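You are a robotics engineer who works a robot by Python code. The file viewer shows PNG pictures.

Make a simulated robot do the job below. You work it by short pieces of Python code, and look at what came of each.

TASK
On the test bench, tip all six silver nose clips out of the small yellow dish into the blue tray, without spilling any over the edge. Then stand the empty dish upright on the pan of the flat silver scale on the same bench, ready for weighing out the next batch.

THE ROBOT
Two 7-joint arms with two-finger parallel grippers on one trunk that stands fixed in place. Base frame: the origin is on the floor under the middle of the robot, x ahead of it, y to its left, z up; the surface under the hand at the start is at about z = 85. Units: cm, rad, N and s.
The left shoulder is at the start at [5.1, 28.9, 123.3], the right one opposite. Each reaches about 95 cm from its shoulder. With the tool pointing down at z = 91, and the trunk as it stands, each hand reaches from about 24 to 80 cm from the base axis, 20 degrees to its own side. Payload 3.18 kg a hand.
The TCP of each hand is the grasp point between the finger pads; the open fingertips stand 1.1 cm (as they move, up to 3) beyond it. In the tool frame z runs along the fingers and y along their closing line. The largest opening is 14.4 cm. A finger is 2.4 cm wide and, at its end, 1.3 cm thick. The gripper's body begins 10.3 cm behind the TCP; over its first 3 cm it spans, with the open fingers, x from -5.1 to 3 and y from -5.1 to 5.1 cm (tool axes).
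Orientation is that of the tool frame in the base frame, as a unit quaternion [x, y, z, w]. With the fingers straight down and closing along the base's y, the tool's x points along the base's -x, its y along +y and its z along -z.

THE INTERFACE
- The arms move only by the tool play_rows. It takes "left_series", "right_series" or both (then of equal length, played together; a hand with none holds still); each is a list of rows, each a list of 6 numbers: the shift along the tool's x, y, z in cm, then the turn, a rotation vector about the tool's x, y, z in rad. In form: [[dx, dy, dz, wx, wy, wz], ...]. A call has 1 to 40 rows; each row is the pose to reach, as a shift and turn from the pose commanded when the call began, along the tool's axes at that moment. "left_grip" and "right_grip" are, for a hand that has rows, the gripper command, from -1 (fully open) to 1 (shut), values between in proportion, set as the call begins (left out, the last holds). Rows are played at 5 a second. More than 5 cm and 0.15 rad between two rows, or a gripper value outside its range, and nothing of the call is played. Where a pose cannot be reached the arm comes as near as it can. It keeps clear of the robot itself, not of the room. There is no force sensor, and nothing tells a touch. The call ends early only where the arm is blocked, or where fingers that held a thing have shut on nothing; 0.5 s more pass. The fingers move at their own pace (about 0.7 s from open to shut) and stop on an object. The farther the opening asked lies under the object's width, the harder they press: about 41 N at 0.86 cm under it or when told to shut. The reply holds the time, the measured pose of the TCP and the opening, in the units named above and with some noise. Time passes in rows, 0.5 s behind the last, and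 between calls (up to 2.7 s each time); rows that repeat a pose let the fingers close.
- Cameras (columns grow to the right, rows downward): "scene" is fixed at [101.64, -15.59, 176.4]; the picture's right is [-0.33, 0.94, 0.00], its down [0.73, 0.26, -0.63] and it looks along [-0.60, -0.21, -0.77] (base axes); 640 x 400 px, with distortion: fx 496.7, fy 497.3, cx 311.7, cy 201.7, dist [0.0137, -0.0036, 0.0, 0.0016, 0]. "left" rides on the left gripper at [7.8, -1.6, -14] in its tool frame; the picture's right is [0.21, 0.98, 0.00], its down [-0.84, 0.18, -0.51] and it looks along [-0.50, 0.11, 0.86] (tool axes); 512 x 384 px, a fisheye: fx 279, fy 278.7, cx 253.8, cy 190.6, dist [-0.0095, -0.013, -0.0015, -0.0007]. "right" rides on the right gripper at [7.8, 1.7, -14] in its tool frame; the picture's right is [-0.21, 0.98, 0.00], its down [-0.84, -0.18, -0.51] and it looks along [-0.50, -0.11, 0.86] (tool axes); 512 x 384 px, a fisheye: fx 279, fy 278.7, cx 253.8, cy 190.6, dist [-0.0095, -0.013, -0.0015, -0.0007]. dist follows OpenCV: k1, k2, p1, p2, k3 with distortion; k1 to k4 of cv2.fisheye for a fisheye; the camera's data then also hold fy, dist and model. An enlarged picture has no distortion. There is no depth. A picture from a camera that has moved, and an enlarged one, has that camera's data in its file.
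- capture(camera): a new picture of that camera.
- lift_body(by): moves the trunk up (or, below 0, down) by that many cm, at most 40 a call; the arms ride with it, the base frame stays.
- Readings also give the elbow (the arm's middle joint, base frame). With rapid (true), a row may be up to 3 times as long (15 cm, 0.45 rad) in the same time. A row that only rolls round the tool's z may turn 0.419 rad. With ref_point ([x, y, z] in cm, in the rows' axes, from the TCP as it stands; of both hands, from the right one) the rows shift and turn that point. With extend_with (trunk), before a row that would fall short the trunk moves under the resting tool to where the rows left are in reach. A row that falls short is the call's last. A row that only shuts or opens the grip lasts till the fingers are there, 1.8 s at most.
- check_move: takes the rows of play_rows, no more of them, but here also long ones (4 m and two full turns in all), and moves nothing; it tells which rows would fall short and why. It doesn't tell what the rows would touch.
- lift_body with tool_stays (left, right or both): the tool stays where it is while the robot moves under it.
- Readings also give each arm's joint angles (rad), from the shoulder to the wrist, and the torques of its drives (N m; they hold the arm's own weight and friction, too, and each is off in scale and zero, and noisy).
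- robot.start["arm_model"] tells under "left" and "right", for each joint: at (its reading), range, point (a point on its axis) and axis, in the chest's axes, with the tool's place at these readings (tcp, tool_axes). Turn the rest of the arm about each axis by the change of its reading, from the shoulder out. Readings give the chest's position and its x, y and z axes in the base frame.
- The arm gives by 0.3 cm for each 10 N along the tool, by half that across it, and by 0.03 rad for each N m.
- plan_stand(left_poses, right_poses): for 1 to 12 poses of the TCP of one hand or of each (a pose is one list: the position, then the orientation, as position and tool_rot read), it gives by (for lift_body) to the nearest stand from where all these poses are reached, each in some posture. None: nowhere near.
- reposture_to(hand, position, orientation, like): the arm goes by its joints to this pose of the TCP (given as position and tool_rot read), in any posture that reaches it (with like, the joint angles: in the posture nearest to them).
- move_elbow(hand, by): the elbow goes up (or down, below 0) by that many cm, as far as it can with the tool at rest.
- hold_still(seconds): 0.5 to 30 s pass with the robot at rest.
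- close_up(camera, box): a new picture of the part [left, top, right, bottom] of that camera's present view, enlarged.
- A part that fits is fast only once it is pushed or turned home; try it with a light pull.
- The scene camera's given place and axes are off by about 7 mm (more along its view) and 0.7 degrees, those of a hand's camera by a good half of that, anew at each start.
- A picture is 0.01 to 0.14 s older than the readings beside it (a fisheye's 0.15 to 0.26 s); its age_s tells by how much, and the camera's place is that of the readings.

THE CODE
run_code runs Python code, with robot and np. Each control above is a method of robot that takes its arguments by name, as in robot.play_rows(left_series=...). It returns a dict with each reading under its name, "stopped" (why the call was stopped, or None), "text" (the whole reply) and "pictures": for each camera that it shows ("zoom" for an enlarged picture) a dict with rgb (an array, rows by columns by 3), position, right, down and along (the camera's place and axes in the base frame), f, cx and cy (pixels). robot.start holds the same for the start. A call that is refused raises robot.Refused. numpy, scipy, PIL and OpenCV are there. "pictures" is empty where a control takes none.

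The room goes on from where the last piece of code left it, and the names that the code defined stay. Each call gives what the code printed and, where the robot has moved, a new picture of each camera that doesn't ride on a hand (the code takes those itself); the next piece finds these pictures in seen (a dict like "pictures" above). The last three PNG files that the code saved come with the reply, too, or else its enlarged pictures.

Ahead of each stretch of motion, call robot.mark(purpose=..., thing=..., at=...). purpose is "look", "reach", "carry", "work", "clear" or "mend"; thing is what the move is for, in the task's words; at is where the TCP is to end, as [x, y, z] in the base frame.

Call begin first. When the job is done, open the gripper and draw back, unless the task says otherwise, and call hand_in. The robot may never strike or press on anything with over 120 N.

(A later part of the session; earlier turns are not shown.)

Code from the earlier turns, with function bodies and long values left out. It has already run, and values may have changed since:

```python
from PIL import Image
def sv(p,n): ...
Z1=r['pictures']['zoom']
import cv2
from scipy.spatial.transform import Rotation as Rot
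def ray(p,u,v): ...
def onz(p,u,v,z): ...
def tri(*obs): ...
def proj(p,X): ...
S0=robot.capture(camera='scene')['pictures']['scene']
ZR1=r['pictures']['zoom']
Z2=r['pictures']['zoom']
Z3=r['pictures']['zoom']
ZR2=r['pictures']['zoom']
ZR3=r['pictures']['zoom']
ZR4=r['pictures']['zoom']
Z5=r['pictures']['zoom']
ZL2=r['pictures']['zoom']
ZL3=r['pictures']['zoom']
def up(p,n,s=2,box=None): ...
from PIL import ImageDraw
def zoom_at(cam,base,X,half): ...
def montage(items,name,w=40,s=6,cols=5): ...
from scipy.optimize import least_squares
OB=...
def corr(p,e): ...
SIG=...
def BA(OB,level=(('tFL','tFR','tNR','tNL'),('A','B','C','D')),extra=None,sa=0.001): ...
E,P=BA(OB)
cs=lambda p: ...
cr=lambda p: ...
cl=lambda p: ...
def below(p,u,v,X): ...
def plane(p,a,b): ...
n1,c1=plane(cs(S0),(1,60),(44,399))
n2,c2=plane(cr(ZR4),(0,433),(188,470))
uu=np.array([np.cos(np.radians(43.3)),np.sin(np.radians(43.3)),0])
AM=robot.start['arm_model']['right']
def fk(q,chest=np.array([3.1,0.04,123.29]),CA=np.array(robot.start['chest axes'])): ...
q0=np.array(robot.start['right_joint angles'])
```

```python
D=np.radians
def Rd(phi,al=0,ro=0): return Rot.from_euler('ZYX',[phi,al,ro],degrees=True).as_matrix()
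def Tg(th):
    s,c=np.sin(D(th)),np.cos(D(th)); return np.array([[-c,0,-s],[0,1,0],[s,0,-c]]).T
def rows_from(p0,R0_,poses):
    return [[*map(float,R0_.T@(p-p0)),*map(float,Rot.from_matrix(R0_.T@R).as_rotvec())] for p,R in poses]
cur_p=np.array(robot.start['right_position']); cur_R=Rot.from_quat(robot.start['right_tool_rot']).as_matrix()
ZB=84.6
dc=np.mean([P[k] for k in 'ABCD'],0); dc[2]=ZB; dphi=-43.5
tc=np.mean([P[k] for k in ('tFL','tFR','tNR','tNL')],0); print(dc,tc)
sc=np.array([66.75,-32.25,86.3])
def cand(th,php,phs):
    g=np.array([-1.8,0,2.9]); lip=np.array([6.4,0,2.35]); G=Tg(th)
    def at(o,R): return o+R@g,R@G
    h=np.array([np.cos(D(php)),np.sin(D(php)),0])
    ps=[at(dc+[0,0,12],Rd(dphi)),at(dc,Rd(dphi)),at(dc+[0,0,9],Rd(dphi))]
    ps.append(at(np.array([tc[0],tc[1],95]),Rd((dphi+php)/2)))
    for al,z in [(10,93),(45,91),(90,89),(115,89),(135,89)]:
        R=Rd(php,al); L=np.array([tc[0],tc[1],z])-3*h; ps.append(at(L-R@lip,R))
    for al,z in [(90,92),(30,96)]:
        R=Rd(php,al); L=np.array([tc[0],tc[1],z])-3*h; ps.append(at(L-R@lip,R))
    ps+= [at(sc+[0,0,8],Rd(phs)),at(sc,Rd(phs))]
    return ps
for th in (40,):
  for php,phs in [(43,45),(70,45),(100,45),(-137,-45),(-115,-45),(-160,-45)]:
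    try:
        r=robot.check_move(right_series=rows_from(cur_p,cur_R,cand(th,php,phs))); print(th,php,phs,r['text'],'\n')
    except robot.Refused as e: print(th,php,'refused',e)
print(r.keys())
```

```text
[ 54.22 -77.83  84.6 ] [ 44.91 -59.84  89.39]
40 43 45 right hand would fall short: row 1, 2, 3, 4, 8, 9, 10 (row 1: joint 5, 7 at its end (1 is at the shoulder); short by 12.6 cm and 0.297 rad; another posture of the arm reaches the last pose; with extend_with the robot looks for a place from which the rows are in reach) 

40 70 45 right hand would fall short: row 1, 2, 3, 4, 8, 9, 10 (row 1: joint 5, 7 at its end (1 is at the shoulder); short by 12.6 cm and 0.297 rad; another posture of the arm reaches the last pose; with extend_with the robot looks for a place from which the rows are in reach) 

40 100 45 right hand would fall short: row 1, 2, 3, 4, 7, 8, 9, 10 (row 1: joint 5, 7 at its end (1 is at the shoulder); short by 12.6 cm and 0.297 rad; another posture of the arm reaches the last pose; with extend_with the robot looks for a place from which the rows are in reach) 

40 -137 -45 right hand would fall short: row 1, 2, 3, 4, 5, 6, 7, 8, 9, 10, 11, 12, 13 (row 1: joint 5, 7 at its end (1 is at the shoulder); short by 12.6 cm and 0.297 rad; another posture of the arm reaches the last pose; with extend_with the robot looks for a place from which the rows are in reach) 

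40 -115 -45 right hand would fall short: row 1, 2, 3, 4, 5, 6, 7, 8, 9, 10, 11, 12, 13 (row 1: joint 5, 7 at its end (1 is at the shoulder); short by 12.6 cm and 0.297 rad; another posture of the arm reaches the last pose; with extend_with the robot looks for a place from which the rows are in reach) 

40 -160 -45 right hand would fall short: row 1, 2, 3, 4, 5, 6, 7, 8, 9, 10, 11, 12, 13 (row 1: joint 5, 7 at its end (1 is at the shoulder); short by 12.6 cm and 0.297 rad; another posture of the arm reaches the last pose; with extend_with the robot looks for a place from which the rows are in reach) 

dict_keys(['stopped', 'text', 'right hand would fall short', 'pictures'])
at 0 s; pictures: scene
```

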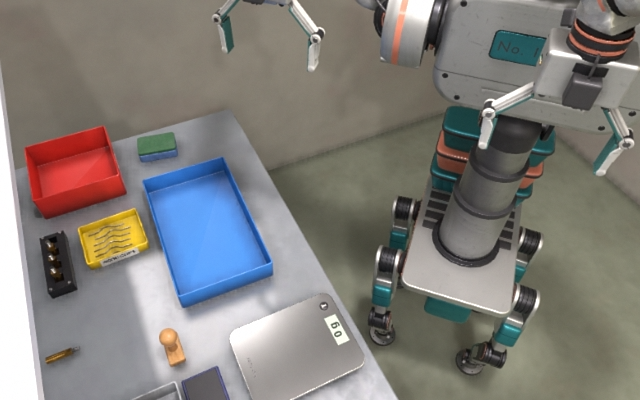

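```python
LIM=np.array(AM['range'])
AX=np.array(AM['axis']);AX/=np.linalg.norm(AX,axis=1)[:,None];PT=np.array(AM['point']);AT=np.array(AM['at'])
TA=np.array(AM['tool_axes']).T; U_,_,V_=np.linalg.svd(TA);TA=U_@V_; TCP=np.array(AM['tcp'])
def rod(a,t):
    K=np.array([[0,-a[2],a[1]],[a[2],0,-a[0]],[-a[1],a[0],0]]);return np.eye(3)+np.sin(t)*K+(1-np.cos(t))*K@K
CH=np.array([3.1,0.04,123.29]);CC=np.array(robot.start['chest axes']).T
def fk(q,dz=0):
    R=np.eye(3);t=np.zeros(3);pts=[];axs=[]
    for i in range(7):
        pts.append(R@PT[i]+t);axs.append(R@AX[i]);Ri=rod(AX[i],q[i]-AT[i]);t=t+R@(PT[i]-Ri@PT[i]);R=R@Ri
    ch=CH+[0,0,dz]
    return ch+CC@(R@TCP+t),CC@R@TA,ch+np.array(pts)@CC.T,np.array(axs)@CC.T
def jac(q,dz=0):
    p,R,pts,axs=fk(q,dz);return p,R,np.vstack([np.cross(axs,p-pts).T/30,axs.T])
def ik(p,R,q,dz=0,it=40,lim=True):
    q=q.copy()
    for k in range(it):
        pp,RR,J=jac(q,dz);e=np.r_[(p-pp)/30,Rot.from_matrix(R@RR.T).as_rotvec()]
        if np.linalg.norm(e)<1e-3: break
        dq=J.T@np.linalg.solve(J@J.T+1e-3*np.eye(6),e)
        if lim:
            bad=((q+dq<LIM[:,0])&(dq<0)&(q<=LIM[:,0]+1e-6))|((q+dq>LIM[:,1])&(dq>0)&(q>=LIM[:,1]-1e-6))
            if bad.any():
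                J[:,bad]=0;dq=J.T@np.linalg.solve(J@J.T+1e-3*np.eye(6),e)
        dq*=min(1,0.4/max(np.abs(dq).max(),1e-9));q=q+dq
        if lim:q=np.clip(q,LIM[:,0],LIM[:,1])
    return q,np.linalg.norm(e)
def swivel(q,dz=0):
    _,_,pts,_=fk(q,dz);a=pts[5]-pts[1];a/=np.linalg.norm(a);upv=np.array([0,0,1.])-a*a[2];upv/=np.linalg.norm(upv);rt=np.cross(a,upv);e=pts[3]-pts[1]
    return np.degrees(np.arctan2(e@rt,e@upv))
rng=np.random.default_rng(0)
def sols(p,R,dz=0,n=150):
    out={}
    for k in range(n):
        q,e=ik(p,R,rng.uniform(LIM[:,0],LIM[:,1]),dz)
        if e<2e-3: out[(np.sign(q[5]),q[1]>np.pi/2,round(swivel(q,dz)/25))]=q
    return [out[k] for k in sorted(out)]
print('start',q0,swivel(q0))
for th in (25,40):
    p,R=cand(th,43,45)[1]
    for flip in (0,1):
        print('th',th,'flip',flip)
        for q in sols(p,R@rod([0,0,1],np.pi*flip)): print(q,round(swivel(q)),fk(q)[2][3])
```

```text
0.26  2.15  1.36 -1.25 -0.84 -0.78] -55 [ 39.42 -40.72 127.24]
[ 1.99  0.47  2.48  1.36 -1.83 -0.45 -0.8 ] -25 [ 35.   -47.13 133.56]
[ 2.04  1.32 -2.57  1.36  1.66 -0.89  1.15] 61 [ 15.72 -63.69 125.66]
[ 1.96  1.35 -2.45  1.36  1.64 -0.93  1.15] 64 [ 15.25 -63.88 124.79]
[ 0.33  1.23 -0.29  1.36  1.38 -1.43  1.12] 104 [ 12.14 -62.81 111.89]
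[ 0.41  0.66  0.45  1.36  0.92 -1.93  0.83] 160 [ 18.64 -52.08  98.57]
[ 0.49  0.53  0.58  1.36  0.76 -1.97  0.7 ] 173 [ 21.59 -48.82  97.53]
[-1.08  2.57 -0.54  1.36 -2.23 -0.31 -0.62] -14 [ 32.55 -49.98 134.86]
[-0.96  2.38 -0.33  1.36  2.86 -0.24  0.3 ] 6 [ 27.88 -54.74 135.29]
[-0.9   2.18 -0.11  1.36  2.1  -0.42  0.92] 25 [ 23.13 -58.9  133.55]
[-0.94  1.93  0.26  1.36  1.76 -0.73  1.12] 49 [ 17.79 -62.64 128.75]
[-1.15  1.8   0.65  1.36  1.65 -0.91  1.15] 63 [ 15.39 -63.83 125.07]
[0.58 0.42 0.72 1.36 2.42 1.98 2.4 ] -174 [ 24.74 -45.69  97.5 ]
[0.81 0.24 1.03 1.36 2.11 1.87 2.16] -147 [ 31.31 -40.14 100.48]
[1.08 0.14 1.35 1.36 1.89 1.64 2.01] -120 [ 36.75 -36.8  106.85]
[1.57 0.18 1.94 1.36 1.58 1.07 1.91] -73 [ 40.44 -38.02 122.03]
[1.67 0.22 2.07 1.36 1.51 0.93 1.91] -62 [ 39.99 -39.49 125.19]
[2.01 0.5  2.51 1.36 1.02 0.41 2.16] -23 [ 34.45 -47.8  133.93]
[ 2.04  1.32 -2.57  1.36 -1.95  0.89 -2.46] 61 [ 15.72 -63.69 125.66]
[ 1.99  1.34 -2.5   1.36 -1.97  0.91 -2.47] 63 [ 15.43 -63.81 125.14]
[ 0.35  1.25 -0.34  1.36 -2.55  1.41 -2.82] 102 [ 12.13 -63.04 112.6 ]
[0.41 0.64 0.46 1.36 2.78 1.94 2.7 ] 161 [ 18.95 -51.71  98.4 ]
[0.43 0.62 0.48 1.36 2.75 1.94 2.67] 163 [ 19.36 -51.25  98.21]
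[-1.07  2.56 -0.52  1.36  0.71  0.3   2.4 ] -13 [ 32.29 -50.25 134.95]
[-0.97  2.39 -0.34  1.36 -0.35  0.24 -3.  ] 5 [ 28.1  -54.54 135.31]
[-1.13  1.81  0.62  1.36 -1.96  0.9  -2.47] 62 [ 15.54 -63.77 125.34]
[-1.15  1.8   0.65  1.36 -1.98  0.91 -2.47] 63 [ 15.39 -63.83 125.07]
th 25 flip 1
[ 0.6   0.41  0.74  1.36  0.56 -1.97 -2.61] -172 [ 25.11 -45.34  97.56]
[ 0.83  0.23  1.05  1.36  0.12 -1.85 -2.97] -145 [ 31.82 -39.76 100.89]
[ 1.07  0.14  1.34  1.36 -0.25 -1.65  3.  ] -121 [ 36.58 -36.87 106.57]
[ 1.29  0.12  1.6   1.36 -0.58 -1.42  2.75] -100 [ 39.38 -36.16 112.99]
[ 1.58  0.18  1.96  1.36 -1.   -1.05  2.47] -72 [ 40.41 -38.17 122.39]
[ 1.68  0.23  2.08  1.36 -1.16 -0.92  2.4 ] -61 [ 39.92 -39.66 125.53]
[ 2.04  0.54  2.56  1.36 -2.06 -0.36  2.43] -18 [ 33.48 -48.93 134.47]
[ 2.04  1.32 -2.56  1.36  1.66 -0.89 -1.99] 61 [ 15.73 -63.69 125.66]
[ 1.65  1.4  -2.04  1.36  1.59 -1.02 -1.98] 71 [ 14.22 -64.19 122.55]
[ 0.68  1.37 -0.85  1.36  1.48 -1.24 -1.99] 88 [ 12.61 -64.05 117.18]
[ 0.27  1.08 -0.03  1.36  1.28 -1.6  -2.07] 118 [ 12.68 -60.84 107.39]
[ 0.37  0.71  0.38  1.36  0.98 -1.9  -2.27] 154 [ 17.47 -53.49  99.33]
[ 0.43  0.61  0.49  1.36  0.86 -1.95 -2.36] 164 [ 19.62 -50.96  98.1 ]
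[-1.08  2.57 -0.54  1.36 -2.23 -0.31  2.53] -14 [ 32.55 -49.98 134.85]
[-1.03  2.5  -0.47  1.36 -2.57 -0.26  2.76] -7 [ 31.01 -51.63 135.26]
[-0.89  2.1  -0.02  1.36  1.96 -0.51 -2.13] 33 [ 21.41 -60.22 132.38]
[-1.15  1.8   0.65  1.36  1.65 -0.91 -1.99] 63 [ 15.4  -63.83 125.07]
[ 0.68  0.33  0.86  1.36  2.27  1.95 -0.87] -162 [ 27.76 -42.97  98.35]
[ 1.38  0.12  1.71  1.36  1.7   1.31 -1.22] -92 [ 40.07 -36.41 115.87]
[ 1.52  0.16  1.88  1.36  1.61  1.14 -1.23] -78 [ 40.49 -37.44 120.35]
[ 1.88  0.37  2.34  1.36  1.29  0.62 -1.16] -39 [ 37.41 -43.96 131.16]
[ 1.92  0.41  2.39  1.36  1.23  0.55 -1.12] -34 [ 36.57 -45.13 132.16]
[ 2.04  1.32 -2.56  1.36 -1.95  0.89  0.68] 61 [ 15.72 -63.7  125.65]
[ 1.19  1.41 -1.48  1.36 -2.21  1.12  0.55] 78 [ 13.37 -64.27 120.2 ]
[ 0.31  1.19 -0.22  1.36 -2.64  1.48  0.26] 107 [ 12.19 -62.39 110.72]
[ 0.27  1.1  -0.07  1.36 -2.78  1.57  0.15] 116 [ 12.54 -61.18 108.03]
[ 0.41  0.64  0.46  1.36  2.78  1.94 -0.44] 161 [ 18.93 -51.74  98.41]
[ 0.52  0.49  0.63  1.36  2.54  1.98 -0.65] 178 [ 22.7  -47.68  97.41]
[-1.08  2.57 -0.54  1.36  0.76  0.31 -0.78] -14 [ 32.55 -49.98 134.85]
[-0.94  2.33 -0.28  1.36 -0.68  0.27  0.39] 11 [ 26.75 -55.8  135.06]
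[-0.89  2.13 -0.06  1.36 -1.37  0.48  0.74] 30 [ 22.13 -59.68 132.9 ]
[-0.99  1.88  0.38  1.36 -1.85  0.8   0.72] 54 [ 16.83 -63.17 127.42]
[-1.15  1.8   0.65  1.36 -1.98  0.91  0.67] 63 [ 15.4  -63.83 125.07]
th 40 flip 0
[ 0.44  0.3   0.79  1.57  0.46 -1.65  0.38] -174 [ 21.38 -41.75  93.23]
[ 0.75  0.09  1.14  1.57  0.12 -1.55 -0.07] -141 [ 30.56 -34.75  97.75]
[ 0.92  0.03  1.33  1.57 -0.04 -1.46 -0.29] -126 [ 34.36 -32.81 101.76]
[ 1.22  0.    1.65  1.57 -0.29 -1.25 -0.66] -101 [ 39.11 -32.   110.3 ]
[ 1.44  0.05  1.89  1.57 -0.45 -1.07 -0.95] -82 [ 40.85 -33.43 117.27]
[ 1.7   0.18  2.18  1.57 -0.6  -0.8  -1.34] -58 [ 40.45 -37.7  125.87]
[ 2.03  0.5   2.56  1.57 -0.51 -0.4  -2.19] -19 [ 34.2 -47.8 134.6]
[ 1.4   1.49 -1.85  1.57  1.03 -0.89  1.55] 71 [ 10.83 -64.85 121.4 ]
[-0.03  1.14  0.04  1.57  0.98 -1.26  1.23] 107 [  7.68 -62.01 108.23]
[ 0.03  0.91  0.24  1.57  0.9  -1.43  1.05] 127 [  8.68 -58.06 101.67]
[ 0.23  0.55  0.53  1.57  0.69 -1.61  0.71] 160 [ 14.36 -49.18  94.39]
[ 0.27  0.49  0.59  1.57  0.64 -1.63  0.64] 166 [ 15.78 -47.49  93.75]
[-0.98  2.44 -0.41  1.57 -0.02 -0.3  -3.  ] 0 [ 29.23 -53.23 135.8 ]
[-0.84  1.85  0.14  1.57  0.99 -0.67  1.77] 51 [ 15.06 -63.66 127.97]
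[-1.15  1.7   0.63  1.57  1.03 -0.83  1.61] 65 [ 11.94 -64.71 123.51]
[0.54 0.22 0.9  1.57 2.51 1.64 2.39] -163 [ 24.57 -38.99  94.08]
[0.69 0.12 1.07 1.57 2.39 1.58 2.23] -148 [ 28.84 -35.84  96.4 ]
[0.82 0.06 1.21 1.57 2.32 1.52 2.1 ] -136 [ 32.12 -33.87  99.21]
[ 1.12 -0.    1.54  1.57  2.19  1.33  1.86] -110 [ 37.78 -31.92 107.24]
[1.53 0.08 1.98 1.57 2.11 0.98 1.55] -74 [ 41.06 -34.57 120.26]
[2.02 0.49 2.55 1.57 2.41 0.41 0.77] -20 [ 34.46 -47.48 134.46]
[ 1.96  1.45 -2.48  1.57 -2.55  0.83 -1.98] 65 [ 11.84 -64.73 123.36]
[ 0.04  1.35 -0.26  1.57 -2.71  1.09 -2.35] 89 [  8.44 -64.17 114.69]
[0.24 0.54 0.55 1.57 2.86 1.62 2.87] 161 [ 14.67 -48.81  94.23]
[-1.05  2.56 -0.51  1.57  2.61  0.35  0.49] -11 [ 32.27 -50.05 135.37]
[-0.87  2.21 -0.22  1.57 -2.7   0.37 -0.94] 20 [ 23.37 -58.41 134.49]
[-0.82  1.92  0.05  1.57 -2.5   0.61 -1.61] 45 [ 16.45 -62.98 129.52]
[-1.15  1.7   0.63  1.57 -2.55  0.83 -1.97] 65 [ 11.94 -64.71 123.51]
th 40 flip 1
[ 0.55  0.21  0.92  1.57  0.34 -1.63 -2.92] -161 [ 24.93 -38.7   94.23]
[ 0.81  0.06  1.2   1.57  0.07 -1.53  3.  ] -137 [ 31.86 -34.    98.95]
[ 1.31  0.01  1.75  1.57 -0.36 -1.18  2.36] -93 [ 40.05 -32.38 113.22]
[ 1.43  0.04  1.88  1.57 -0.44 -1.07  2.21] -83 [ 40.82 -33.35 117.05]
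[ 1.88  0.32  2.38  1.57 -0.64 -0.59  1.44] -38 [ 38.06 -42.46 131.21]
[ 1.93  0.38  2.44  1.57 -0.62 -0.53  1.31] -32 [ 37.   -44.08 132.49]
[ 2.03  1.44 -2.57  1.57  1.02 -0.82 -1.53] 64 [ 12.13 -64.67 123.81]
[-0.03  1.19 -0.02  1.57  0.99 -1.22 -1.88] 103 [  7.72 -62.63 109.69]
[ 0.04  0.89  0.26  1.57  0.89 -1.44 -2.11] 129 [  8.9  -57.57 101.06]
[ 0.21  0.57  0.51  1.57  0.71 -1.61 -2.4 ] 158 [ 13.82 -49.87  94.71]
[ 0.35  0.39  0.69  1.57  0.55 -1.65 -2.63] 176 [ 18.55 -44.49  93.14]
[-0.96  2.41 -0.38  1.57  0.1  -0.3  -0.02] 3 [ 28.34 -54.09 135.77]
[-0.89  2.26 -0.26  1.57  0.53 -0.34 -0.6 ] 16 [ 24.65 -57.38 134.99]
[-0.82  1.91  0.06  1.57  0.96 -0.62 -1.3 ] 46 [ 16.28 -63.07 129.33]
[ 0.39  0.35  0.73  1.57  2.66  1.65 -0.54] -179 [ 19.85 -43.19  93.1 ]
[ 0.58  0.18  0.95  1.57  2.47  1.62 -0.8 ] -158 [ 25.9  -37.93  94.65]
[ 0.96  0.02  1.37  1.57  2.25  1.43 -1.16] -123 [ 35.18 -32.5  102.86]
[ 1.47  0.06  1.93  1.57  2.11  1.03 -1.55] -79 [ 40.97 -33.85 118.48]
[ 1.96  0.42  2.48  1.57  2.3   0.48 -2.19] -28 [ 36.12 -45.32 133.3 ]
[ 2.03  1.44 -2.57  1.57 -2.54  0.82  1.19] 64 [ 12.13 -64.67 123.81]
[-0.02  1.26 -0.1   1.57 -2.78  1.17  0.67] 97 [  7.91 -63.37 111.75]
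[ 0.24  0.53  0.55  1.57  2.85  1.62 -0.28] 162 [ 14.82 -48.62  94.15]
[ 0.26  0.51  0.57  1.57  2.83  1.63 -0.31] 164 [ 15.34 -48.01  93.92]
[-1.01  2.48 -0.44  1.57  2.83  0.31 -2.96] -4 [ 30.34 -52.12 135.74]
[-0.92  1.77  0.31  1.57 -2.52  0.75  1.29] 58 [ 13.38 -64.32 125.77]
[-1.14  1.7   0.62  1.57 -2.55  0.83  1.18] 65 [ 11.98 -64.7  123.56]
at 0 s; pictures: none, as the robot has not moved
```

```python
from scipy.spatial.transform import Slerp
def dens(ps,dp=2.0,da=0.08):
    out=[ps[0]];idx=[0]
    for (p0,Ra),(p1,Rb) in zip(ps[:-1],ps[1:]):
        w=Rot.from_matrix(Ra.T@Rb).as_rotvec();n=int(np.ceil(max(np.linalg.norm(p1-p0)/dp,np.linalg.norm(w)/da,1)))
        for k in range(1,n+1): out.append((p0+(p1-p0)*k/n,Ra@Rot.from_rotvec(w*k/n).as_matrix()))
        idx.append(len(out)-1)
    return out,idx
def sim(ps,q,show=True,dz=0):
    pp,idx=dens(ps);Q=[];Er=[]
    for p,R in pp:
        q,e=ik(p,R,q,dz);Q.append(q);Er.append(e)
    Q=np.array(Q)
    if show:
        for i in idx: print('  ',Q[i],'sw',round(swivel(Q[i],dz)),'e',round(Er[i],3),'elb',fk(Q[i],dz)[2][3].round(),'wr',fk(Q[i],dz)[2][5].round())
    print(' maxerr',round(max(Er),3),'travel',np.abs(np.diff(Q,axis=0)).sum(0),'maxstep',np.abs(np.diff(Q,axis=0)).max().round(2),'margin',np.minimum(Q-LIM[:,0],LIM[:,1]-Q).min(0))
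    return Q
qs=np.array([0.1,1.5,-0.4,1.57,1.0,-1.0,1.5])
for php,phs in [(43,45),(70,45),(-137,-45),(-115,-45)]:
    print(php,phs);Q=sim(cand(42,php,phs),qs)
print('approach')
for t in np.linspace(0,1,11):
    q=q0+(Q[0]-q0)*t;p,R,pts,_=fk(q);print(p,R[:,2],R[:,1],pts[3],pts[5])
```

```text
43 45
   [ 0.12  1.65 -0.34  1.7   1.24 -1.09  1.46] sw 78 e 0.0 elb [  8. -65. 126.] wr [ 41. -65. 118.]
   [ 0.09  1.41 -0.39  1.59  0.96 -1.02  1.47] sw 84 e 0.0 elb [  9. -65. 116.] wr [ 41. -65. 106.]
   [ 0.1   1.6  -0.35  1.68  1.17 -1.07  1.47] sw 79 e 0.0 elb [  8. -65. 124.] wr [ 41. -65. 115.]
   [ 0.3   2.12 -0.97  2.18  0.7  -0.17  1.26] sw 46 e 0.0 elb [  2. -61. 140.] wr [ 26. -60. 117.]
   [-0.21  2.17 -0.9   1.62  0.01  0.92  0.8 ] sw 20 e 0.0 elb [ 11. -60. 141.] wr [ 27. -76. 116.]
   [-0.53  2.56 -0.6   1.74 -0.44  0.76  1.59] sw 5 e 0.0 elb [ 22. -50. 147.] wr [ 40. -65. 122.]
   [-0.99  2.57  0.11  1.47 -1.66  1.74  2.16] sw 23 e 0.0 elb [ 33. -48. 137.] wr [ 57. -49. 114.]
   [-1.15  2.57  0.32  1.43 -2.15  2.28  1.99] sw 31 e 0.196 elb [ 35. -48. 133.] wr [ 58. -43. 109.]
   [-1.15  2.57  0.33  1.53 -2.46  2.58  1.81] sw 31 e 0.465 elb [ 35. -48. 133.] wr [ 56. -41. 108.]
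   [-0.97  2.38  0.36  1.49 -2.04  2.08  2.04] sw 41 e 0.0 elb [ 29. -53. 136.] wr [ 57. -49. 117.]
   [-0.3   1.19  0.75  1.72 -2.65  2.4   1.42] sw 122 e 0.0 elb [  4. -63. 111.] wr [ 34. -70. 125.]
   [ 0.57  0.5  -0.02  1.66 -2.79  1.96  1.95] sw 155 e 0.0 elb [ 25. -46.  98.] wr [ 54. -45. 116.]
   [ 0.46  0.43  0.02  1.59 -2.79  1.81  1.89] sw 158 e 0.0 elb [ 22. -44.  95.] wr [ 54. -45. 108.]
 maxerr 0.465 travel [4.02 3.65 3.66 2.85 5.47 5.87 4.12] maxstep 0.29 margin [0.   0.   1.59 0.34 0.07 0.28 0.8 ]
70 45
   [ 0.12  1.65 -0.34  1.7   1.24 -1.09  1.46] sw 78 e 0.0 elb [  8. -65. 126.] wr [ 41. -65. 118.]
   [ 0.09  1.41 -0.39  1.59  0.96 -1.02  1.47] sw 84 e 0.0 elb [  9. -65. 116.] wr [ 41. -65. 106.]
   [ 0.1   1.6  -0.35  1.68  1.17 -1.07  1.47] sw 79 e 0.0 elb [  8. -65. 124.] wr [ 41. -65. 115.]
   [ 0.05  2.2  -0.9   2.04  0.74  0.26  0.9 ] sw 33 e 0.0 elb [  6. -60. 143.] wr [ 27. -64. 117.]
   [-0.7   2.1  -0.46  1.11 -0.3   1.47  0.41] sw 18 e 0.0 elb [ 18. -61. 135.] wr [ 37. -83. 116.]
   [-0.62  2.56 -0.58  1.61 -0.36  0.81  1.04] sw 3 e 0.0 elb [ 25. -50. 146.] wr [ 42. -67. 122.]
   [-0.86  2.57  0.06  1.78 -1.92  1.49  2.23] sw 24 e 0.0 elb [ 30. -48. 141.] wr [ 50. -45. 114.]
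   [-1.15  2.57  0.35  1.71 -2.45  2.18  2.08] sw 34 e 0.077 elb [ 35. -48. 133.] wr [ 52. -37. 106.]
   [-1.15  2.57  0.34  1.81 -2.74  2.49  1.93] sw 33 e 0.348 elb [ 35. -48. 133.] wr [ 49. -36. 105.]
   [-0.88  2.25  0.4   1.8  -2.38  2.01  1.94] sw 50 e 0.0 elb [ 25. -56. 136.] wr [ 50. -45. 117.]
   [-0.3   1.5   0.44  1.43 -2.13  2.04  1.09] sw 99 e 0.0 elb [  7. -65. 121.] wr [ 40. -74. 125.]
   [-1.1   2.17  0.7   1.66 -0.99  0.47  2.4 ] sw 60 e 0.0 elb [ 26. -58. 131.] wr [ 54. -45. 116.]
   [-1.15  2.36  0.42  1.59  0.11  0.26  1.5 ] sw 41 e 0.001 elb [ 31. -53. 131.] wr [ 54. -45. 108.]
 maxerr 0.348 travel [3.54 3.62 3.24 3.35 7.44 7.6  6.55] maxstep 0.54 margin [0.   0.   1.66 0.47 0.12 0.38 0.6 ]
-137 -45
   [ 0.12  1.65 -0.34  1.7   1.24 -1.09  1.46] sw 78 e 0.0 elb [  8. -65. 126.] wr [ 41. -65. 118.]
   [ 0.09  1.41 -0.39  1.59  0.96 -1.02  1.47] sw 84 e 0.0 elb [  9. -65. 116.] wr [ 41. -65. 106.]
   [ 0.1   1.6  -0.35  1.68  1.17 -1.07  1.47] sw 79 e 0.0 elb [  8. -65. 124.] wr [ 41. -65. 115.]
   [ 2.23  1.1  -2.57  1.99  1.82 -1.95  3.  ] sw 64 e 0.072 elb [ 21. -61. 132.] wr [ 46. -43. 117.]
   [ 1.87  0.61 -2.57  1.    2.63 -1.85  3.  ] sw 42 e 0.221 elb [ 35. -48. 130.] wr [ 66. -48. 116.]
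   [ 2.29  1.16 -2.57  1.59  2.31 -1.42  3.  ] sw 66 e 0.052 elb [ 19. -61. 132.] wr [ 51. -56. 122.]
   [ 2.55  1.96 -2.45  1.68  2.33 -1.36  2.52] sw 106 e 0.0 elb [  0. -63. 112.] wr [ 33. -71. 114.]
   [ 2.7   2.23 -2.45  1.47  2.66 -1.51  2.17] sw 118 e 0.0 elb [ -2. -59. 103.] wr [ 27. -77. 104.]
   [ 2.96  2.45 -2.41  1.18  2.86 -1.89  2.15] sw 137 e 0.0 elb [  2. -54.  97.] wr [ 24. -79.  93.]
   [ 2.72  2.03 -2.44  1.7   2.3  -1.56  2.68] sw 116 e 0.0 elb [  1. -62. 109.] wr [ 33. -71. 117.]
   [ 2.19  0.9  -2.57  1.36  2.53 -1.66  3.  ] sw 55 e 0.146 elb [ 26. -56. 135.] wr [ 58. -53. 125.]
   [ 2.03  0.38 -2.44  1.74  1.62 -1.43  2.62] sw 45 e 0.0 elb [ 37. -40. 136.] wr [ 54. -19. 116.]
   [ 1.87  0.33 -2.47  1.66  1.49 -1.37  2.71] sw 45 e 0.0 elb [ 39. -39. 131.] wr [ 54. -19. 108.]
 maxerr 0.221 travel [4.73 5.39 3.01 4.26 5.1  4.68 3.93] maxstep 2.04 margin [0.01 0.12 0.   0.49 0.   0.14 0.  ]
-115 -45
   [ 0.12  1.65 -0.34  1.7   1.24 -1.09  1.46] sw 78 e 0.0 elb [  8. -65. 126.] wr [ 41. -65. 118.]
   [ 0.09  1.41 -0.39  1.59  0.96 -1.02  1.47] sw 84 e 0.0 elb [  9. -65. 116.] wr [ 41. -65. 106.]
   [ 0.1   1.6  -0.35  1.68  1.17 -1.07  1.47] sw 79 e 0.0 elb [  8. -65. 124.] wr [ 41. -65. 115.]
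   [ 1.93  1.3  -2.18  2.14  1.69 -2.18  3.  ] sw 77 e 0.001 elb [ 17. -63. 126.] wr [ 41. -42. 117.]
   [ 2.06  0.73 -2.57  1.53  2.31 -1.7   3.  ] sw 49 e 0.165 elb [ 31. -52. 134.] wr [ 58. -41. 117.]
   [ 2.32  1.25 -2.52  1.76  2.22 -1.51  2.82] sw 72 e 0.0 elb [ 17. -63. 130.] wr [ 48. -53. 122.]
   [ 2.32  1.64 -2.52  1.42  2.85 -1.48  2.01] sw 83 e 0.0 elb [  6. -65. 121.] wr [ 38. -75. 114.]
   [ 2.97  2.18 -2.57  1.24  2.86 -2.08  2.31] sw 126 e 0.112 elb [  4. -60. 104.] wr [ 31. -81. 105.]
   [ 2.97  2.32 -2.57  1.21  2.86 -1.94  2.18] sw 129 e 0.291 elb [  3. -57. 100.] wr [ 29. -79.  97.]
   [ 2.97  2.04 -2.57  1.54  2.55 -2.    2.57] sw 123 e 0.076 elb [  5. -62. 108.] wr [ 35. -74. 117.]
   [ 2.97  1.92 -2.57  2.05  2.17 -2.31  3.  ] sw 119 e 0.528 elb [  6. -64. 112.] wr [ 35. -57. 127.]
   [ 2.06  0.34 -2.49  1.74  1.63 -1.37  2.62] sw 42 e 0.0 elb [ 37. -39. 137.] wr [ 54. -19. 116.]
   [ 1.9   0.3  -2.52  1.66  1.5  -1.32  2.71] sw 41 e 0.0 elb [ 39. -38. 132.] wr [ 54. -19. 108.]
 maxerr 0.844 travel [4.43 5.12 2.73 4.04 3.99 5.23 5.2 ] maxstep 1.69 margin [0.   0.24 0.   0.15 0.   0.23 0.  ]
approach
[ 33.38 -46.31 127.71] [-0.  0. -1.] [0. 1. 0.] [  1.82 -56.64 146.74] [ 33.38 -46.35 152.81]
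[ 38.1  -42.87 126.54] [ 0.13  0.25 -0.96] [-0.27  0.94  0.21] [  2.66 -58.1  145.  ] [ 34.74 -49.24 150.59]
[ 43.24 -39.63 127.4 ] [ 0.29  0.49 -0.82] [-0.46  0.82  0.33] [  3.47 -59.43 143.15] [ 36.01 -51.97 148.02]
[ 48.77 -38.22 129.96] [ 0.46  0.65 -0.6 ] [-0.58  0.74  0.35] [  4.22 -60.64 141.2 ] [ 37.17 -54.51 145.13]
[ 54.43 -39.91 132.98] [ 0.65  0.67 -0.36] [-0.59  0.74  0.33] [  4.93 -61.72 139.16] [ 38.2  -56.84 141.94]
[ 59.66 -45.05 134.7 ] [ 0.82  0.55 -0.15] [-0.49  0.81  0.32] [  5.58 -62.66 137.04] [ 39.08 -58.92 138.47]
[ 63.6  -52.88 133.49] [ 0.95  0.31 -0.05] [-0.28  0.9   0.35] [  6.16 -63.46 134.84] [ 39.8  -60.74 134.76]
[ 65.32 -61.73 128.54] [ 1.    0.02 -0.09] [0.01 0.93 0.37] [  6.68 -64.11 132.59] [ 40.33 -62.27 130.84]
[ 64.12 -69.6  120.18] [ 0.93 -0.24 -0.26] [0.32 0.88 0.34] [  7.13 -64.62 130.28] [ 40.67 -63.51 126.74]
[ 59.83 -74.82 109.84] [ 0.76 -0.41 -0.5 ] [0.57 0.79 0.21] [  7.51 -64.98 127.94] [ 40.81 -64.43 122.5 ]
[ 52.91 -76.59  99.5 ] [ 0.49 -0.46 -0.74] [0.69 0.73 0.  ] [  7.81 -65.18 125.57] [ 40.73 -65.03 118.15]
at 0 s; pictures: none, as the robot has not moved
```

```python
RZ=rod([0,0,1],np.pi)
def cand2(th,php,phs,flip=1,back=True):
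    g=np.array([-1.8,0,2.9]); lip=np.array([6.4,0,2.35]); G=Tg(th)@(RZ if flip else np.eye(3))
    def at(o,R): return o+R@g,R@G
    h=np.array([np.cos(D(php)),np.sin(D(php)),0])
    ps=[at(dc+[0,0,12],Rd(dphi)),at(dc,Rd(dphi)),at(dc+[0,0,9],Rd(dphi))]
    ps.append(at(np.array([tc[0],tc[1],95]),Rd(dphi+(php-dphi)*0.15)))
    for al,z,f in [(30,93,.45),(60,91,.75),(90,90,.95),(115,91,1),(135,95,1)]:
        ph=dphi+(php-dphi)*f; R=Rd(ph,al); L=np.array([tc[0],tc[1],z])-4*h
        p,RR=at(L-R@lip,R); 
        if al<90: p[:2]=tc[:2]
        ps.append((p,RR))
    if back:
        ps+=[(ps[5][0]+[0,0,4],ps[5][1])]
        ps+= [at(sc+[0,0,8],Rd(phs)),at(sc,Rd(phs))]
    return ps
for php,phs in [(100,45),(135,45),(-137,-45),(-160,-45),(-180,-45),(-200,-45)]:
    try:
        r=robot.check_move(right_series=rows_from(cur_p,cur_R,cand2(42,php,phs))); print(php,phs,r['text'],'\n')
    except robot.Refused as e: print(php,'refused',e)
for php,phs in [(135,45),(-137,-45),(-160,-45),(-180,-45)]:
    print(php);Q=sim([(cur_p,cur_R)]+cand2(42,php,phs),q0)
```

```text
100 45 right hand would fall short: row 5, 6, 7, 8, 9, 10, 11, 12 (row 5: joint 1, 7 at its end (1 is at the shoulder); short by 0.9 cm and 2.74 rad; another posture of the arm reaches the last pose; with extend_with the robot looks for a place from which the rows are in reach) 

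135 45 right hand would fall short: row 5, 6, 7, 8, 9, 10, 11, 12 (row 5: joint 1, 7 at its end (1 is at the shoulder); short by 0.9 cm and 2.461 rad; another posture of the arm reaches the last pose; with extend_with the robot looks for a place from which the rows are in reach) 

-137 -45 right hand would fall short: row 11, 12 (row 11: joint 1, 2 at its end (1 is at the shoulder); short by 4.3 cm and 0.175 rad; another posture of the arm reaches the last pose; with extend_with the robot looks for a place from which the rows are in reach) 

-160 -45 right hand would fall short: row 11, 12 (row 11: joint 1, 2 at its end (1 is at the shoulder); short by 4.5 cm and 0.227 rad; another posture of the arm reaches the last pose; with extend_with the robot looks for a place from which the rows are in reach) 

-180 -45 right hand would fall short: row 11, 12 (row 11: joint 1, 2 at its end (1 is at the shoulder); short by 4.7 cm and 0.244 rad; another posture of the arm reaches the last pose; with extend_with the robot looks for a place from which the rows are in reach) 

-200 -45 right hand would fall short: row 8, 11, 12 (row 8: joint 5, 7 at its end (1 is at the shoulder); short by 1.3 cm and 0.192 rad; another posture of the arm reaches the last pose; with extend_with the robot looks for a place from which the rows are in reach) 

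135
   [ 0.28  2.26  0.14  1.95 -1.48  2.08  2.81] sw 69 e 0.0 elb [  2. -57. 147.] wr [ 33. -46. 153.]
   [-0.25  1.93 -0.25  1.7  -2.31  0.79  1.19] sw 55 e 0.0 elb [ 11. -63. 134.] wr [ 41. -65. 118.]
   [-0.86  1.82  0.18  1.59 -2.61  0.71  1.46] sw 53 e 0.0 elb [ 14. -64. 127.] wr [ 41. -65. 106.]
   [-0.31  1.82 -0.16  1.68 -2.42  0.84  1.16] sw 61 e 0.0 elb [ 11. -64. 130.] wr [ 41. -65. 115.]
   [ 0.28  2.08 -0.88  2.3  -2.78  0.59  1.46] sw 50 e 0.0 elb [  3. -62. 139.] wr [ 27. -54. 117.]
   [-0.53  2.56 -0.55  1.76 -2.83 -0.69  1.8 ] sw 8 e 0.0 elb [ 22. -50. 147.] wr [ 41. -63. 122.]
   [-0.61  2.57 -0.59  1.74 -2.86 -0.56  0.75] sw 3 e 0.573 elb [ 24. -50. 146.] wr [ 40. -64. 120.]
   [-0.58  2.54 -0.29  2.21 -2.77  0.97 -0.71] sw 17 e 0.0 elb [ 24. -50. 146.] wr [ 36. -47. 115.]
   [-0.75  2.57 -0.26  2.31 -2.86  1.27 -0.48] sw 13 e 0.34 elb [ 28. -49. 143.] wr [ 33. -44. 110.]
   [-0.6   2.57 -0.12  2.38 -2.86  1.58 -0.81] sw 23 e 0.603 elb [ 25. -49. 146.] wr [ 34. -39. 115.]
   [-0.37  2.27 -0.05  1.89 -1.7   1.26 -1.49] sw 44 e 0.0 elb [ 16. -57. 144.] wr [ 45. -52. 126.]
   [-1.12  2.16  0.72  1.66 -1.02  0.48 -0.73] sw 61 e 0.0 elb [ 26. -58. 131.] wr [ 54. -45. 116.]
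   [-1.15  2.36  0.42  1.59  0.11  0.26 -1.64] sw 41 e 0.001 elb [ 31. -53. 131.] wr [ 54. -45. 108.]
 maxerr 0.607 travel [ 5.04  2.25  4.76  3.49  8.    7.97 11.56] maxstep 2.33 margin [0.   0.   1.68 0.13 0.   0.78 0.19]
-137
   [ 0.28  2.26  0.14  1.95 -1.48  2.08  2.81] sw 69 e 0.0 elb [  2. -57. 147.] wr [ 33. -46. 153.]
   [-0.25  1.93 -0.25  1.7  -2.31  0.79  1.19] sw 55 e 0.0 elb [ 11. -63. 134.] wr [ 41. -65. 118.]
   [-0.86  1.82  0.18  1.59 -2.61  0.71  1.46] sw 53 e 0.0 elb [ 14. -64. 127.] wr [ 41. -65. 106.]
   [-0.31  1.82 -0.16  1.68 -2.42  0.84  1.16] sw 61 e 0.0 elb [ 11. -64. 130.] wr [ 41. -65. 115.]
   [-0.39  1.98 -0.04  2.31 -2.77  1.53  1.7 ] sw 58 e 0.0 elb [ 14. -62. 135.] wr [ 35. -44. 117.]
   [-0.49  1.89  0.24  1.85 -2.03  1.55  1.46] sw 68 e 0.0 elb [ 14. -63. 133.] wr [ 45. -55. 122.]
   [-0.31  1.56  0.3   1.62 -1.82  1.7   1.48] sw 90 e 0.0 elb [  8. -65. 123.] wr [ 42. -67. 122.]
   [-0.27  1.08  0.58  1.63 -1.83  1.66  1.63] sw 120 e 0.0 elb [  3. -62. 107.] wr [ 35. -71. 115.]
   [-0.28  0.8   0.76  1.51 -1.64  1.68  1.36] sw 133 e 0.0 elb [  1. -57. 100.] wr [ 27. -76. 106.]
   [-0.21  0.7   0.8   1.35 -1.46  1.81  1.14] sw 140 e 0.0 elb [  2. -54.  97.] wr [ 25. -78.  99.]
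   [-0.44  1.57  0.53  1.61 -1.87  1.83  1.45] sw 94 e 0.001 elb [  8. -65. 123.] wr [ 42. -67. 126.]
   [-1.15  2.57  0.85  1.84 -2.5   1.53  1.69] sw 57 e 0.109 elb [ 35. -47. 134.] wr [ 52. -22. 118.]
   [-1.15  2.57  0.68  1.88 -2.5   1.29  1.9 ] sw 50 e 0.229 elb [ 35. -47. 134.] wr [ 50. -26. 112.]
 maxerr 0.229 travel [3.39 3.85 3.17 2.79 4.3  3.79 4.83] maxstep 0.13 margin [0.   0.   1.71 0.21 0.09 0.78 0.19]
-160
   [ 0.28  2.26  0.14  1.95 -1.48  2.08  2.81] sw 69 e 0.0 elb [  2. -57. 147.] wr [ 33. -46. 153.]
   [-0.25  1.93 -0.25  1.7  -2.31  0.79  1.19] sw 55 e 0.0 elb [ 11. -63. 134.] wr [ 41. -65. 118.]
   [-0.86  1.82  0.18  1.59 -2.61  0.71  1.46] sw 53 e 0.0 elb [ 14. -64. 127.] wr [ 41. -65. 106.]
   [-0.31  1.82 -0.16  1.68 -2.42  0.84  1.16] sw 61 e 0.0 elb [ 11. -64. 130.] wr [ 41. -65. 115.]
   [-0.46  2.01  0.03  2.29 -2.74  1.57  1.74] sw 57 e 0.0 elb [ 15. -62. 136.] wr [ 36. -44. 117.]
   [-0.56  1.9   0.32  1.82 -2.03  1.6   1.61] sw 68 e 0.0 elb [ 14. -63. 132.] wr [ 45. -55. 122.]
   [-0.33  1.42  0.46  1.71 -2.03  1.78  1.81] sw 100 e 0.0 elb [  6. -65. 118.] wr [ 40. -66. 122.]
   [-0.28  0.89  0.71  1.86 -2.15  1.57  2.08] sw 130 e 0.0 elb [  1. -58. 102.] wr [ 31. -67. 115.]
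   [-0.29  0.5   0.93  1.88 -1.94  1.42  1.81] sw 147 e 0.0 elb [ -2. -48.  93.] wr [ 22. -68. 106.]
   [-0.21  0.34  1.02  1.77 -1.67  1.46  1.5 ] sw 156 e 0.0 elb [ -1. -43.  90.] wr [ 19. -69.  99.]
   [-0.51  1.48  0.68  1.71 -1.99  1.83  1.8 ] sw 100 e 0.0 elb [  7. -65. 121.] wr [ 40. -66. 126.]
   [-1.15  2.57  0.85  1.84 -2.5   1.53  1.69] sw 57 e 0.109 elb [ 35. -47. 134.] wr [ 52. -22. 118.]
   [-1.15  2.57  0.68  1.88 -2.5   1.29  1.9 ] sw 50 e 0.229 elb [ 35. -47. 134.] wr [ 50. -26. 112.]
 maxerr 0.229 travel [3.44 4.64 3.39 2.49 4.17 4.21 4.96] maxstep 0.13 margin [0.   0.   1.54 0.23 0.12 0.78 0.19]
-180
   [ 0.28  2.26  0.14  1.95 -1.48  2.08  2.81] sw 69 e 0.0 elb [  2. -57. 147.] wr [ 33. -46. 153.]
   [-0.25  1.93 -0.25  1.7  -2.31  0.79  1.19] sw 55 e 0.0 elb [ 11. -63. 134.] wr [ 41. -65. 118.]
   [-0.86  1.82  0.18  1.59 -2.61  0.71  1.46] sw 53 e 0.0 elb [ 14. -64. 127.] wr [ 41. -65. 106.]
   [-0.31  1.82 -0.16  1.68 -2.42  0.84  1.16] sw 61 e 0.0 elb [ 11. -64. 130.] wr [ 41. -65. 115.]
   [-0.51  2.04  0.08  2.27 -2.71  1.59  1.78] sw 56 e 0.0 elb [ 16. -61. 136.] wr [ 37. -43. 117.]
   [-0.62  1.9   0.38  1.79 -2.03  1.65  1.73] sw 68 e 0.0 elb [ 15. -63. 132.] wr [ 46. -55. 122.]
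   [-0.39  1.36  0.55  1.79 -2.14  1.78  2.11] sw 104 e 0.0 elb [  5. -65. 117.] wr [ 38. -64. 122.]
   [-0.32  0.82  0.72  2.03 -2.42  1.48  2.52] sw 132 e 0.0 elb [ -0. -57. 100.] wr [ 30. -62. 115.]
   [-0.35  0.34  0.88  2.14 -2.26  1.12  2.28] sw 148 e 0.0 elb [ -5. -43.  91.] wr [ 21. -60. 106.]
   [-0.3   0.13  0.97  2.07 -1.78  0.98  1.81] sw 157 e 0.0 elb [ -4. -36.  89.] wr [ 18. -60.  99.]
   [-0.68  1.45  0.86  1.79 -2.04  1.78  2.13] sw 101 e 0.0 elb [  5. -65. 120.] wr [ 38. -64. 126.]
   [-1.15  2.57  0.85  1.84 -2.5   1.53  1.69] sw 57 e 0.109 elb [ 35. -47. 134.] wr [ 52. -22. 118.]
   [-1.15  2.57  0.68  1.88 -2.5   1.29  1.9 ] sw 50 e 0.229 elb [ 35. -47. 134.] wr [ 50. -26. 112.]
 maxerr 0.229 travel [3.34 5.1  2.95 2.72 4.31 4.79 5.57] maxstep 0.13 margin [0.   0.   1.6  0.25 0.14 0.78 0.19]
at 0 s; pictures: scene
```

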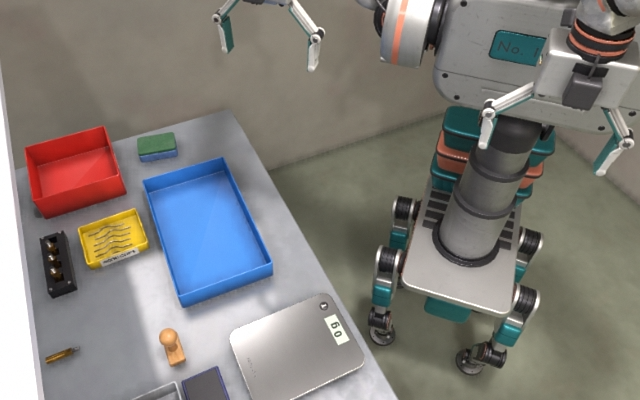

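```python
def selfmotion(p,R,q,dz=0,n=60,step=0.08):
    out=[]
    for sg in (1,-1):
        qq=q.copy();prev=None;L=[]
        for k in range(n):
            _,_,J=jac(qq,dz);nv=np.linalg.svd(J)[2][-1]
            if prev is None: nv=nv*sg
            elif nv@prev<0: nv=-nv
            prev=nv;qq,e=ik(p,R,qq+step*nv,dz,lim=False);L.append(qq)
        out=out[::-1]+L
    return out
def wrap(q): 
    q=q.copy();q[[2,4,6]]=(q[[2,4,6]]+np.pi)%(2*np.pi)-np.pi;return q
for phs in (-45,-20,0,20,45):
    p,R=cand2(42,-137,phs)[-1]
    q,e=ik(p,R,np.array([0.4,0.8,0,1.6,-2.8,1.6,1.0+D(-45-phs)]),lim=False,it=100)
    print(phs,round(e,4)); last=None
    for qq in selfmotion(p,R,q):
        s=swivel(qq)
        if 20<s<175 and (last is None or abs(s-last)>12):
            last=s;w=wrap(qq);print('   ',round(s),w,'margin',np.minimum(w-LIM[:,0],LIM[:,1]-w).min().round(2),fk(qq)[2][3].round())
```

```text
-45 0.0
    21 [ 2.02  0.08 -2.79  1.66 -2.12  1.02  2.18] margin -0.22 [ 39. -31. 136.]
    35 [ 1.94  0.24 -2.61  1.66 -2.3   1.23  2.04] margin -0.04 [ 39. -36. 134.]
    48 [ 1.84  0.37 -2.42  1.66 -2.48  1.43  1.88] margin 0.15 [ 39. -40. 130.]
    61 [ 1.72  0.47 -2.21  1.66 -2.66  1.61  1.72] margin 0.2 [ 39. -43. 126.]
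    74 [ 1.54  0.56 -1.96  1.66 -2.89  1.8   1.52] margin -0.02 [ 37. -46. 121.]
    88 [ 1.36  0.6  -1.69  1.66 -3.11  1.96  1.31] margin -0.25 [ 36. -47. 116.]
    100 [ 1.16  0.6  -1.43  1.66  2.94  2.11  1.09] margin -0.07 [ 34. -47. 111.]
    113 [ 0.98  0.55 -1.16  1.66  2.69  2.22  0.86] margin 0.17 [ 33. -45. 106.]
    128 [ 0.81  0.46 -0.91  1.66  2.44  2.3   0.62] margin 0.42 [ 31. -43. 101.]
    141 [ 0.67  0.35 -0.69  1.66  2.24  2.31  0.43] margin 0.55 [ 29. -39.  97.]
    154 [ 0.58  0.22 -0.51  1.66  2.08  2.27  0.29] margin 0.6 [ 27. -35.  95.]
    167 [ 0.51  0.06 -0.33  1.66  1.95  2.17  0.17] margin 0.46 [ 25. -30.  93.]
-20 0.0
    22 [ 2.08  0.23 -2.86  1.86 -2.62  0.82  2.28] margin -0.3 [ 38. -36. 138.]
    35 [ 2.01  0.4  -2.69  1.86 -2.65  0.98  2.02] margin -0.12 [ 37. -42. 135.]
    49 [ 1.9   0.56 -2.49  1.86 -2.72  1.14  1.79] margin 0.08 [ 36. -47. 131.]
    62 [ 1.76  0.68 -2.26  1.86 -2.81  1.29  1.58] margin 0.06 [ 35. -50. 127.]
    75 [ 1.54  0.78 -1.97  1.86 -2.93  1.44  1.36] margin -0.06 [ 33. -52. 121.]
    88 [ 1.31  0.82 -1.66  1.86 -3.05  1.57  1.15] margin -0.19 [ 31. -53. 116.]
    100 [ 1.06  0.81 -1.34  1.86  3.1   1.69  0.94] margin -0.24 [ 29. -53. 110.]
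    113 [ 0.84  0.74 -1.04  1.86  2.95  1.79  0.72] margin -0.08 [ 27. -51. 105.]
    128 [ 0.64  0.62 -0.75  1.86  2.78  1.87  0.48] margin 0.09 [ 25. -48. 100.]
    141 [ 0.51  0.47 -0.53  1.86  2.62  1.92  0.26] margin 0.24 [ 24. -44.  96.]
    154 [ 0.43  0.32 -0.37  1.86  2.5   1.93  0.08] margin 0.36 [ 22. -39.  93.]
    167 [ 0.38  0.16 -0.21  1.86  2.38  1.91 -0.09] margin 0.48 [ 21. -34.  91.]
0 0.0005
    21 [ 2.11  0.35 -2.95  1.9  -3.06  0.61  2.4 ] margin -0.39 [ 36. -41. 138.]
    34 [ 2.06  0.52 -2.79  1.9  -2.91  0.68  2.03] margin -0.22 [ 35. -46. 136.]
    48 [ 1.95  0.7  -2.57  1.9  -2.82  0.8   1.69] margin -0.0 [ 33. -51. 132.]
    62 [ 1.78  0.84 -2.3   1.9  -2.8   0.93  1.39] margin 0.06 [ 31. -54. 127.]
    75 [ 1.55  0.94 -1.99  1.9  -2.82  1.05  1.15] margin 0.04 [ 29. -56. 121.]
    88 [ 1.26  0.97 -1.6   1.9  -2.87  1.18  0.92] margin -0.01 [ 27. -57. 116.]
    100 [ 0.95  0.95 -1.21  1.9  -2.94  1.31  0.7 ] margin -0.08 [ 25. -57. 110.]
    113 [ 0.72  0.86 -0.89  1.9  -3.03  1.42  0.49] margin -0.17 [ 23. -55. 105.]
    127 [ 0.53  0.72 -0.6   1.9   3.13  1.54  0.24] margin -0.27 [ 22. -51. 100.]
    140 [ 0.42  0.56 -0.39  1.9   3.01  1.64  0.02] margin -0.14 [ 20. -47.  96.]
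    155 [ 0.35  0.37 -0.21  1.9   2.87  1.73 -0.23] margin -0.0 [ 20. -41.  92.]
    167 [ 0.33  0.21 -0.07  1.9   2.75  1.78 -0.42] margin 0.11 [ 19. -36.  90.]
20 0.0001
    33 [ 2.09  0.62 -2.87  1.83  2.98  0.32  2.23] margin -0.3 [ 33. -49. 135.]
    46 [ 2.    0.78 -2.66  1.83 -2.81  0.36  1.56] margin -0.09 [ 31. -53. 132.]
    59 [ 1.86  0.92 -2.41  1.83 -2.56  0.47  1.09] margin 0.16 [ 29. -56. 128.]
    71 [ 1.62  1.02 -2.07  1.83 -2.47  0.62  0.77] margin 0.4 [ 26. -58. 123.]
    84 [ 1.29  1.07 -1.63  1.83 -2.47  0.79  0.51] margin 0.4 [ 24. -59. 117.]
    97 [ 0.94  1.04 -1.18  1.83 -2.52  0.96  0.29] margin 0.34 [ 23. -59. 112.]
    111 [ 0.67  0.94 -0.8   1.83 -2.6   1.13  0.07] margin 0.26 [ 21. -57. 106.]
    125 [ 0.49  0.8  -0.51  1.83 -2.72  1.31 -0.14] margin 0.14 [ 20. -54. 101.]
    140 [ 0.39  0.6  -0.26  1.83 -2.88  1.5  -0.39] margin -0.02 [ 19. -49.  96.]
    154 [ 0.35  0.43 -0.09  1.83 -3.04  1.65 -0.61] margin -0.18 [ 19. -44.  93.]
    168 [ 0.35  0.24  0.07  1.83  3.07  1.79 -0.84] margin -0.21 [ 20. -38.  91.]
45 0.0001
    41 [ 1.99  0.78 -2.72  1.59  0.1   0.26 -1.64] margin -0.15 [ 31. -54. 131.]
    54 [ 1.86  0.91 -2.46  1.59 -0.73  0.31 -0.96] margin 0.11 [ 29. -56. 128.]
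    67 [ 1.66  1.01 -2.13  1.59 -1.23  0.46 -0.68] margin 0.43 [ 27. -58. 124.]
    80 [ 1.37  1.07 -1.71  1.59 -1.54  0.64 -0.61] margin 0.85 [ 25. -59. 119.]
    94 [ 1.04  1.06 -1.26  1.59 -1.78  0.84 -0.63] margin 0.92 [ 23. -59. 114.]
    107 [ 0.78  0.98 -0.87  1.59 -1.98  1.04 -0.71] margin 0.88 [ 22. -58. 109.]
    120 [ 0.61  0.86 -0.56  1.59 -2.18  1.25 -0.81] margin 0.68 [ 22. -55. 104.]
    132 [ 0.52  0.73 -0.34  1.59 -2.37  1.43 -0.93] margin 0.5 [ 21. -52. 100.]
    145 [ 0.47  0.58 -0.15  1.59 -2.57  1.62 -1.08] margin 0.29 [ 22. -48.  97.]
    158 [ 0.46  0.43  0.01  1.59 -2.78  1.81 -1.25] margin 0.08 [ 22. -44.  95.]
    170 [ 0.47  0.28  0.17  1.59 -3.01  1.97 -1.44] margin -0.15 [ 24. -39.  94.]
at 0 s; pictures: none, as the robot has not moved
```

```python
G1=robot.close_up(camera='scene',box=[460,20,640,190])['pictures']['zoom']; sv(G1,'g1.png')
G2=robot.close_up(camera='scene',box=[200,0,340,85])['pictures']['zoom']; sv(G2,'g2.png')
G3=robot.close_up(camera='right',box=[60,160,220,330])['pictures']['zoom']; sv(G3,'g3.png')
```

```text
at 0 s; pictures: g1.png, g2.png, g3.png
```

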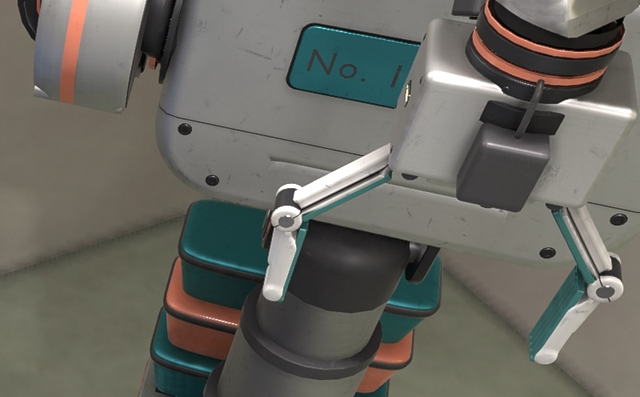

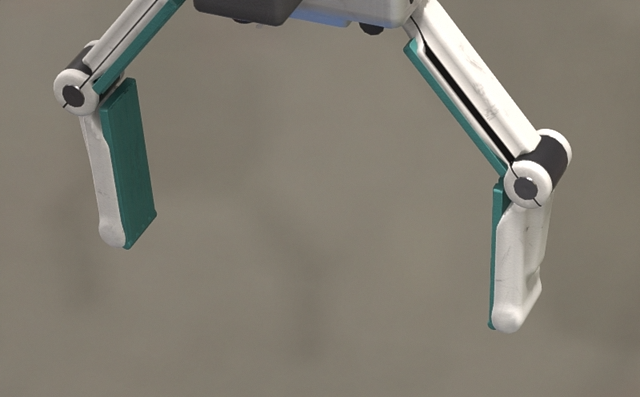

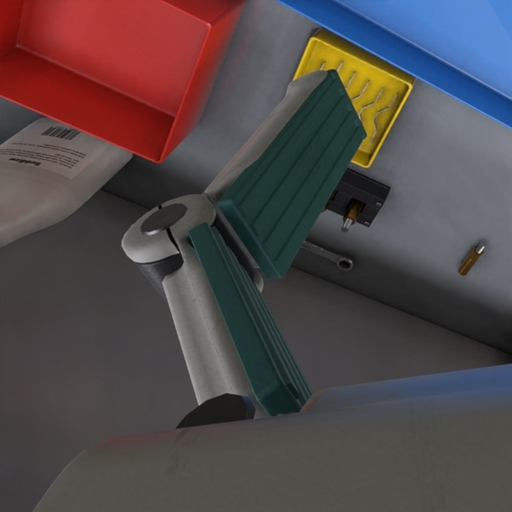

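```python
def intool(p,u,v,ax,val,tp,tR):
    o,d=ray(p,u,v);o=tR.T@(o-tp);d=tR.T@d;return o+d*(val-o[ax])/d[ax]
for a in [(333,70),(367,135),(222,200),(275,280)]: print('hand',intool(G3,*a,1,-7.19,cur_p,cur_R))
for a in [(128,249),(157,214),(101,110),(134,78)]: print('scene',intool(cs(G2),*a,1,-7.19,cur_p,cur_R))
for a in [(73,96),(525,188),(128,249),(489,326),(412,20),(150,2)]: print('scene x',intool(cs(G2),*a,0,-1.3,cur_p,cur_R))
print(intool(G3,162,219,0,1.5,cur_p,cur_R),intool(G3,217,420,0,1.5,cur_p,cur_R))
for a in [(362,72),(361,160)]: print('hand+',intool(ZR3,*a,1,7.19,cur_p,cur_R))
```

```text
hand [ 1.09 -7.19  1.19]
hand [-1.29 -7.19  1.31]
hand [ 1.37 -7.19 -4.61]
hand [-0.92 -7.19 -4.63]
scene [-1.95 -7.19  1.11]
scene [ 0.63 -7.19  1.15]
scene [-2.5  -7.19 -4.94]
scene [ 0.19 -7.19 -4.75]
scene x [-1.3  -8.96 -4.49]
scene x [-1.3   8.46 -4.45]
scene x [-1.3  -7.57  1.59]
scene x [-1.3   7.13  1.55]
scene x [-1.3   4.39 -9.87]
scene x [-1.3  -5.35 -8.73]
[ 1.5  -8.11 -5.08] [ 1.5  -4.44 -9.46]
hand+ [0.8  7.19 1.79]
hand+ [-1.48  7.19  1.84]
at 0 s; pictures: none, as the robot has not moved
```

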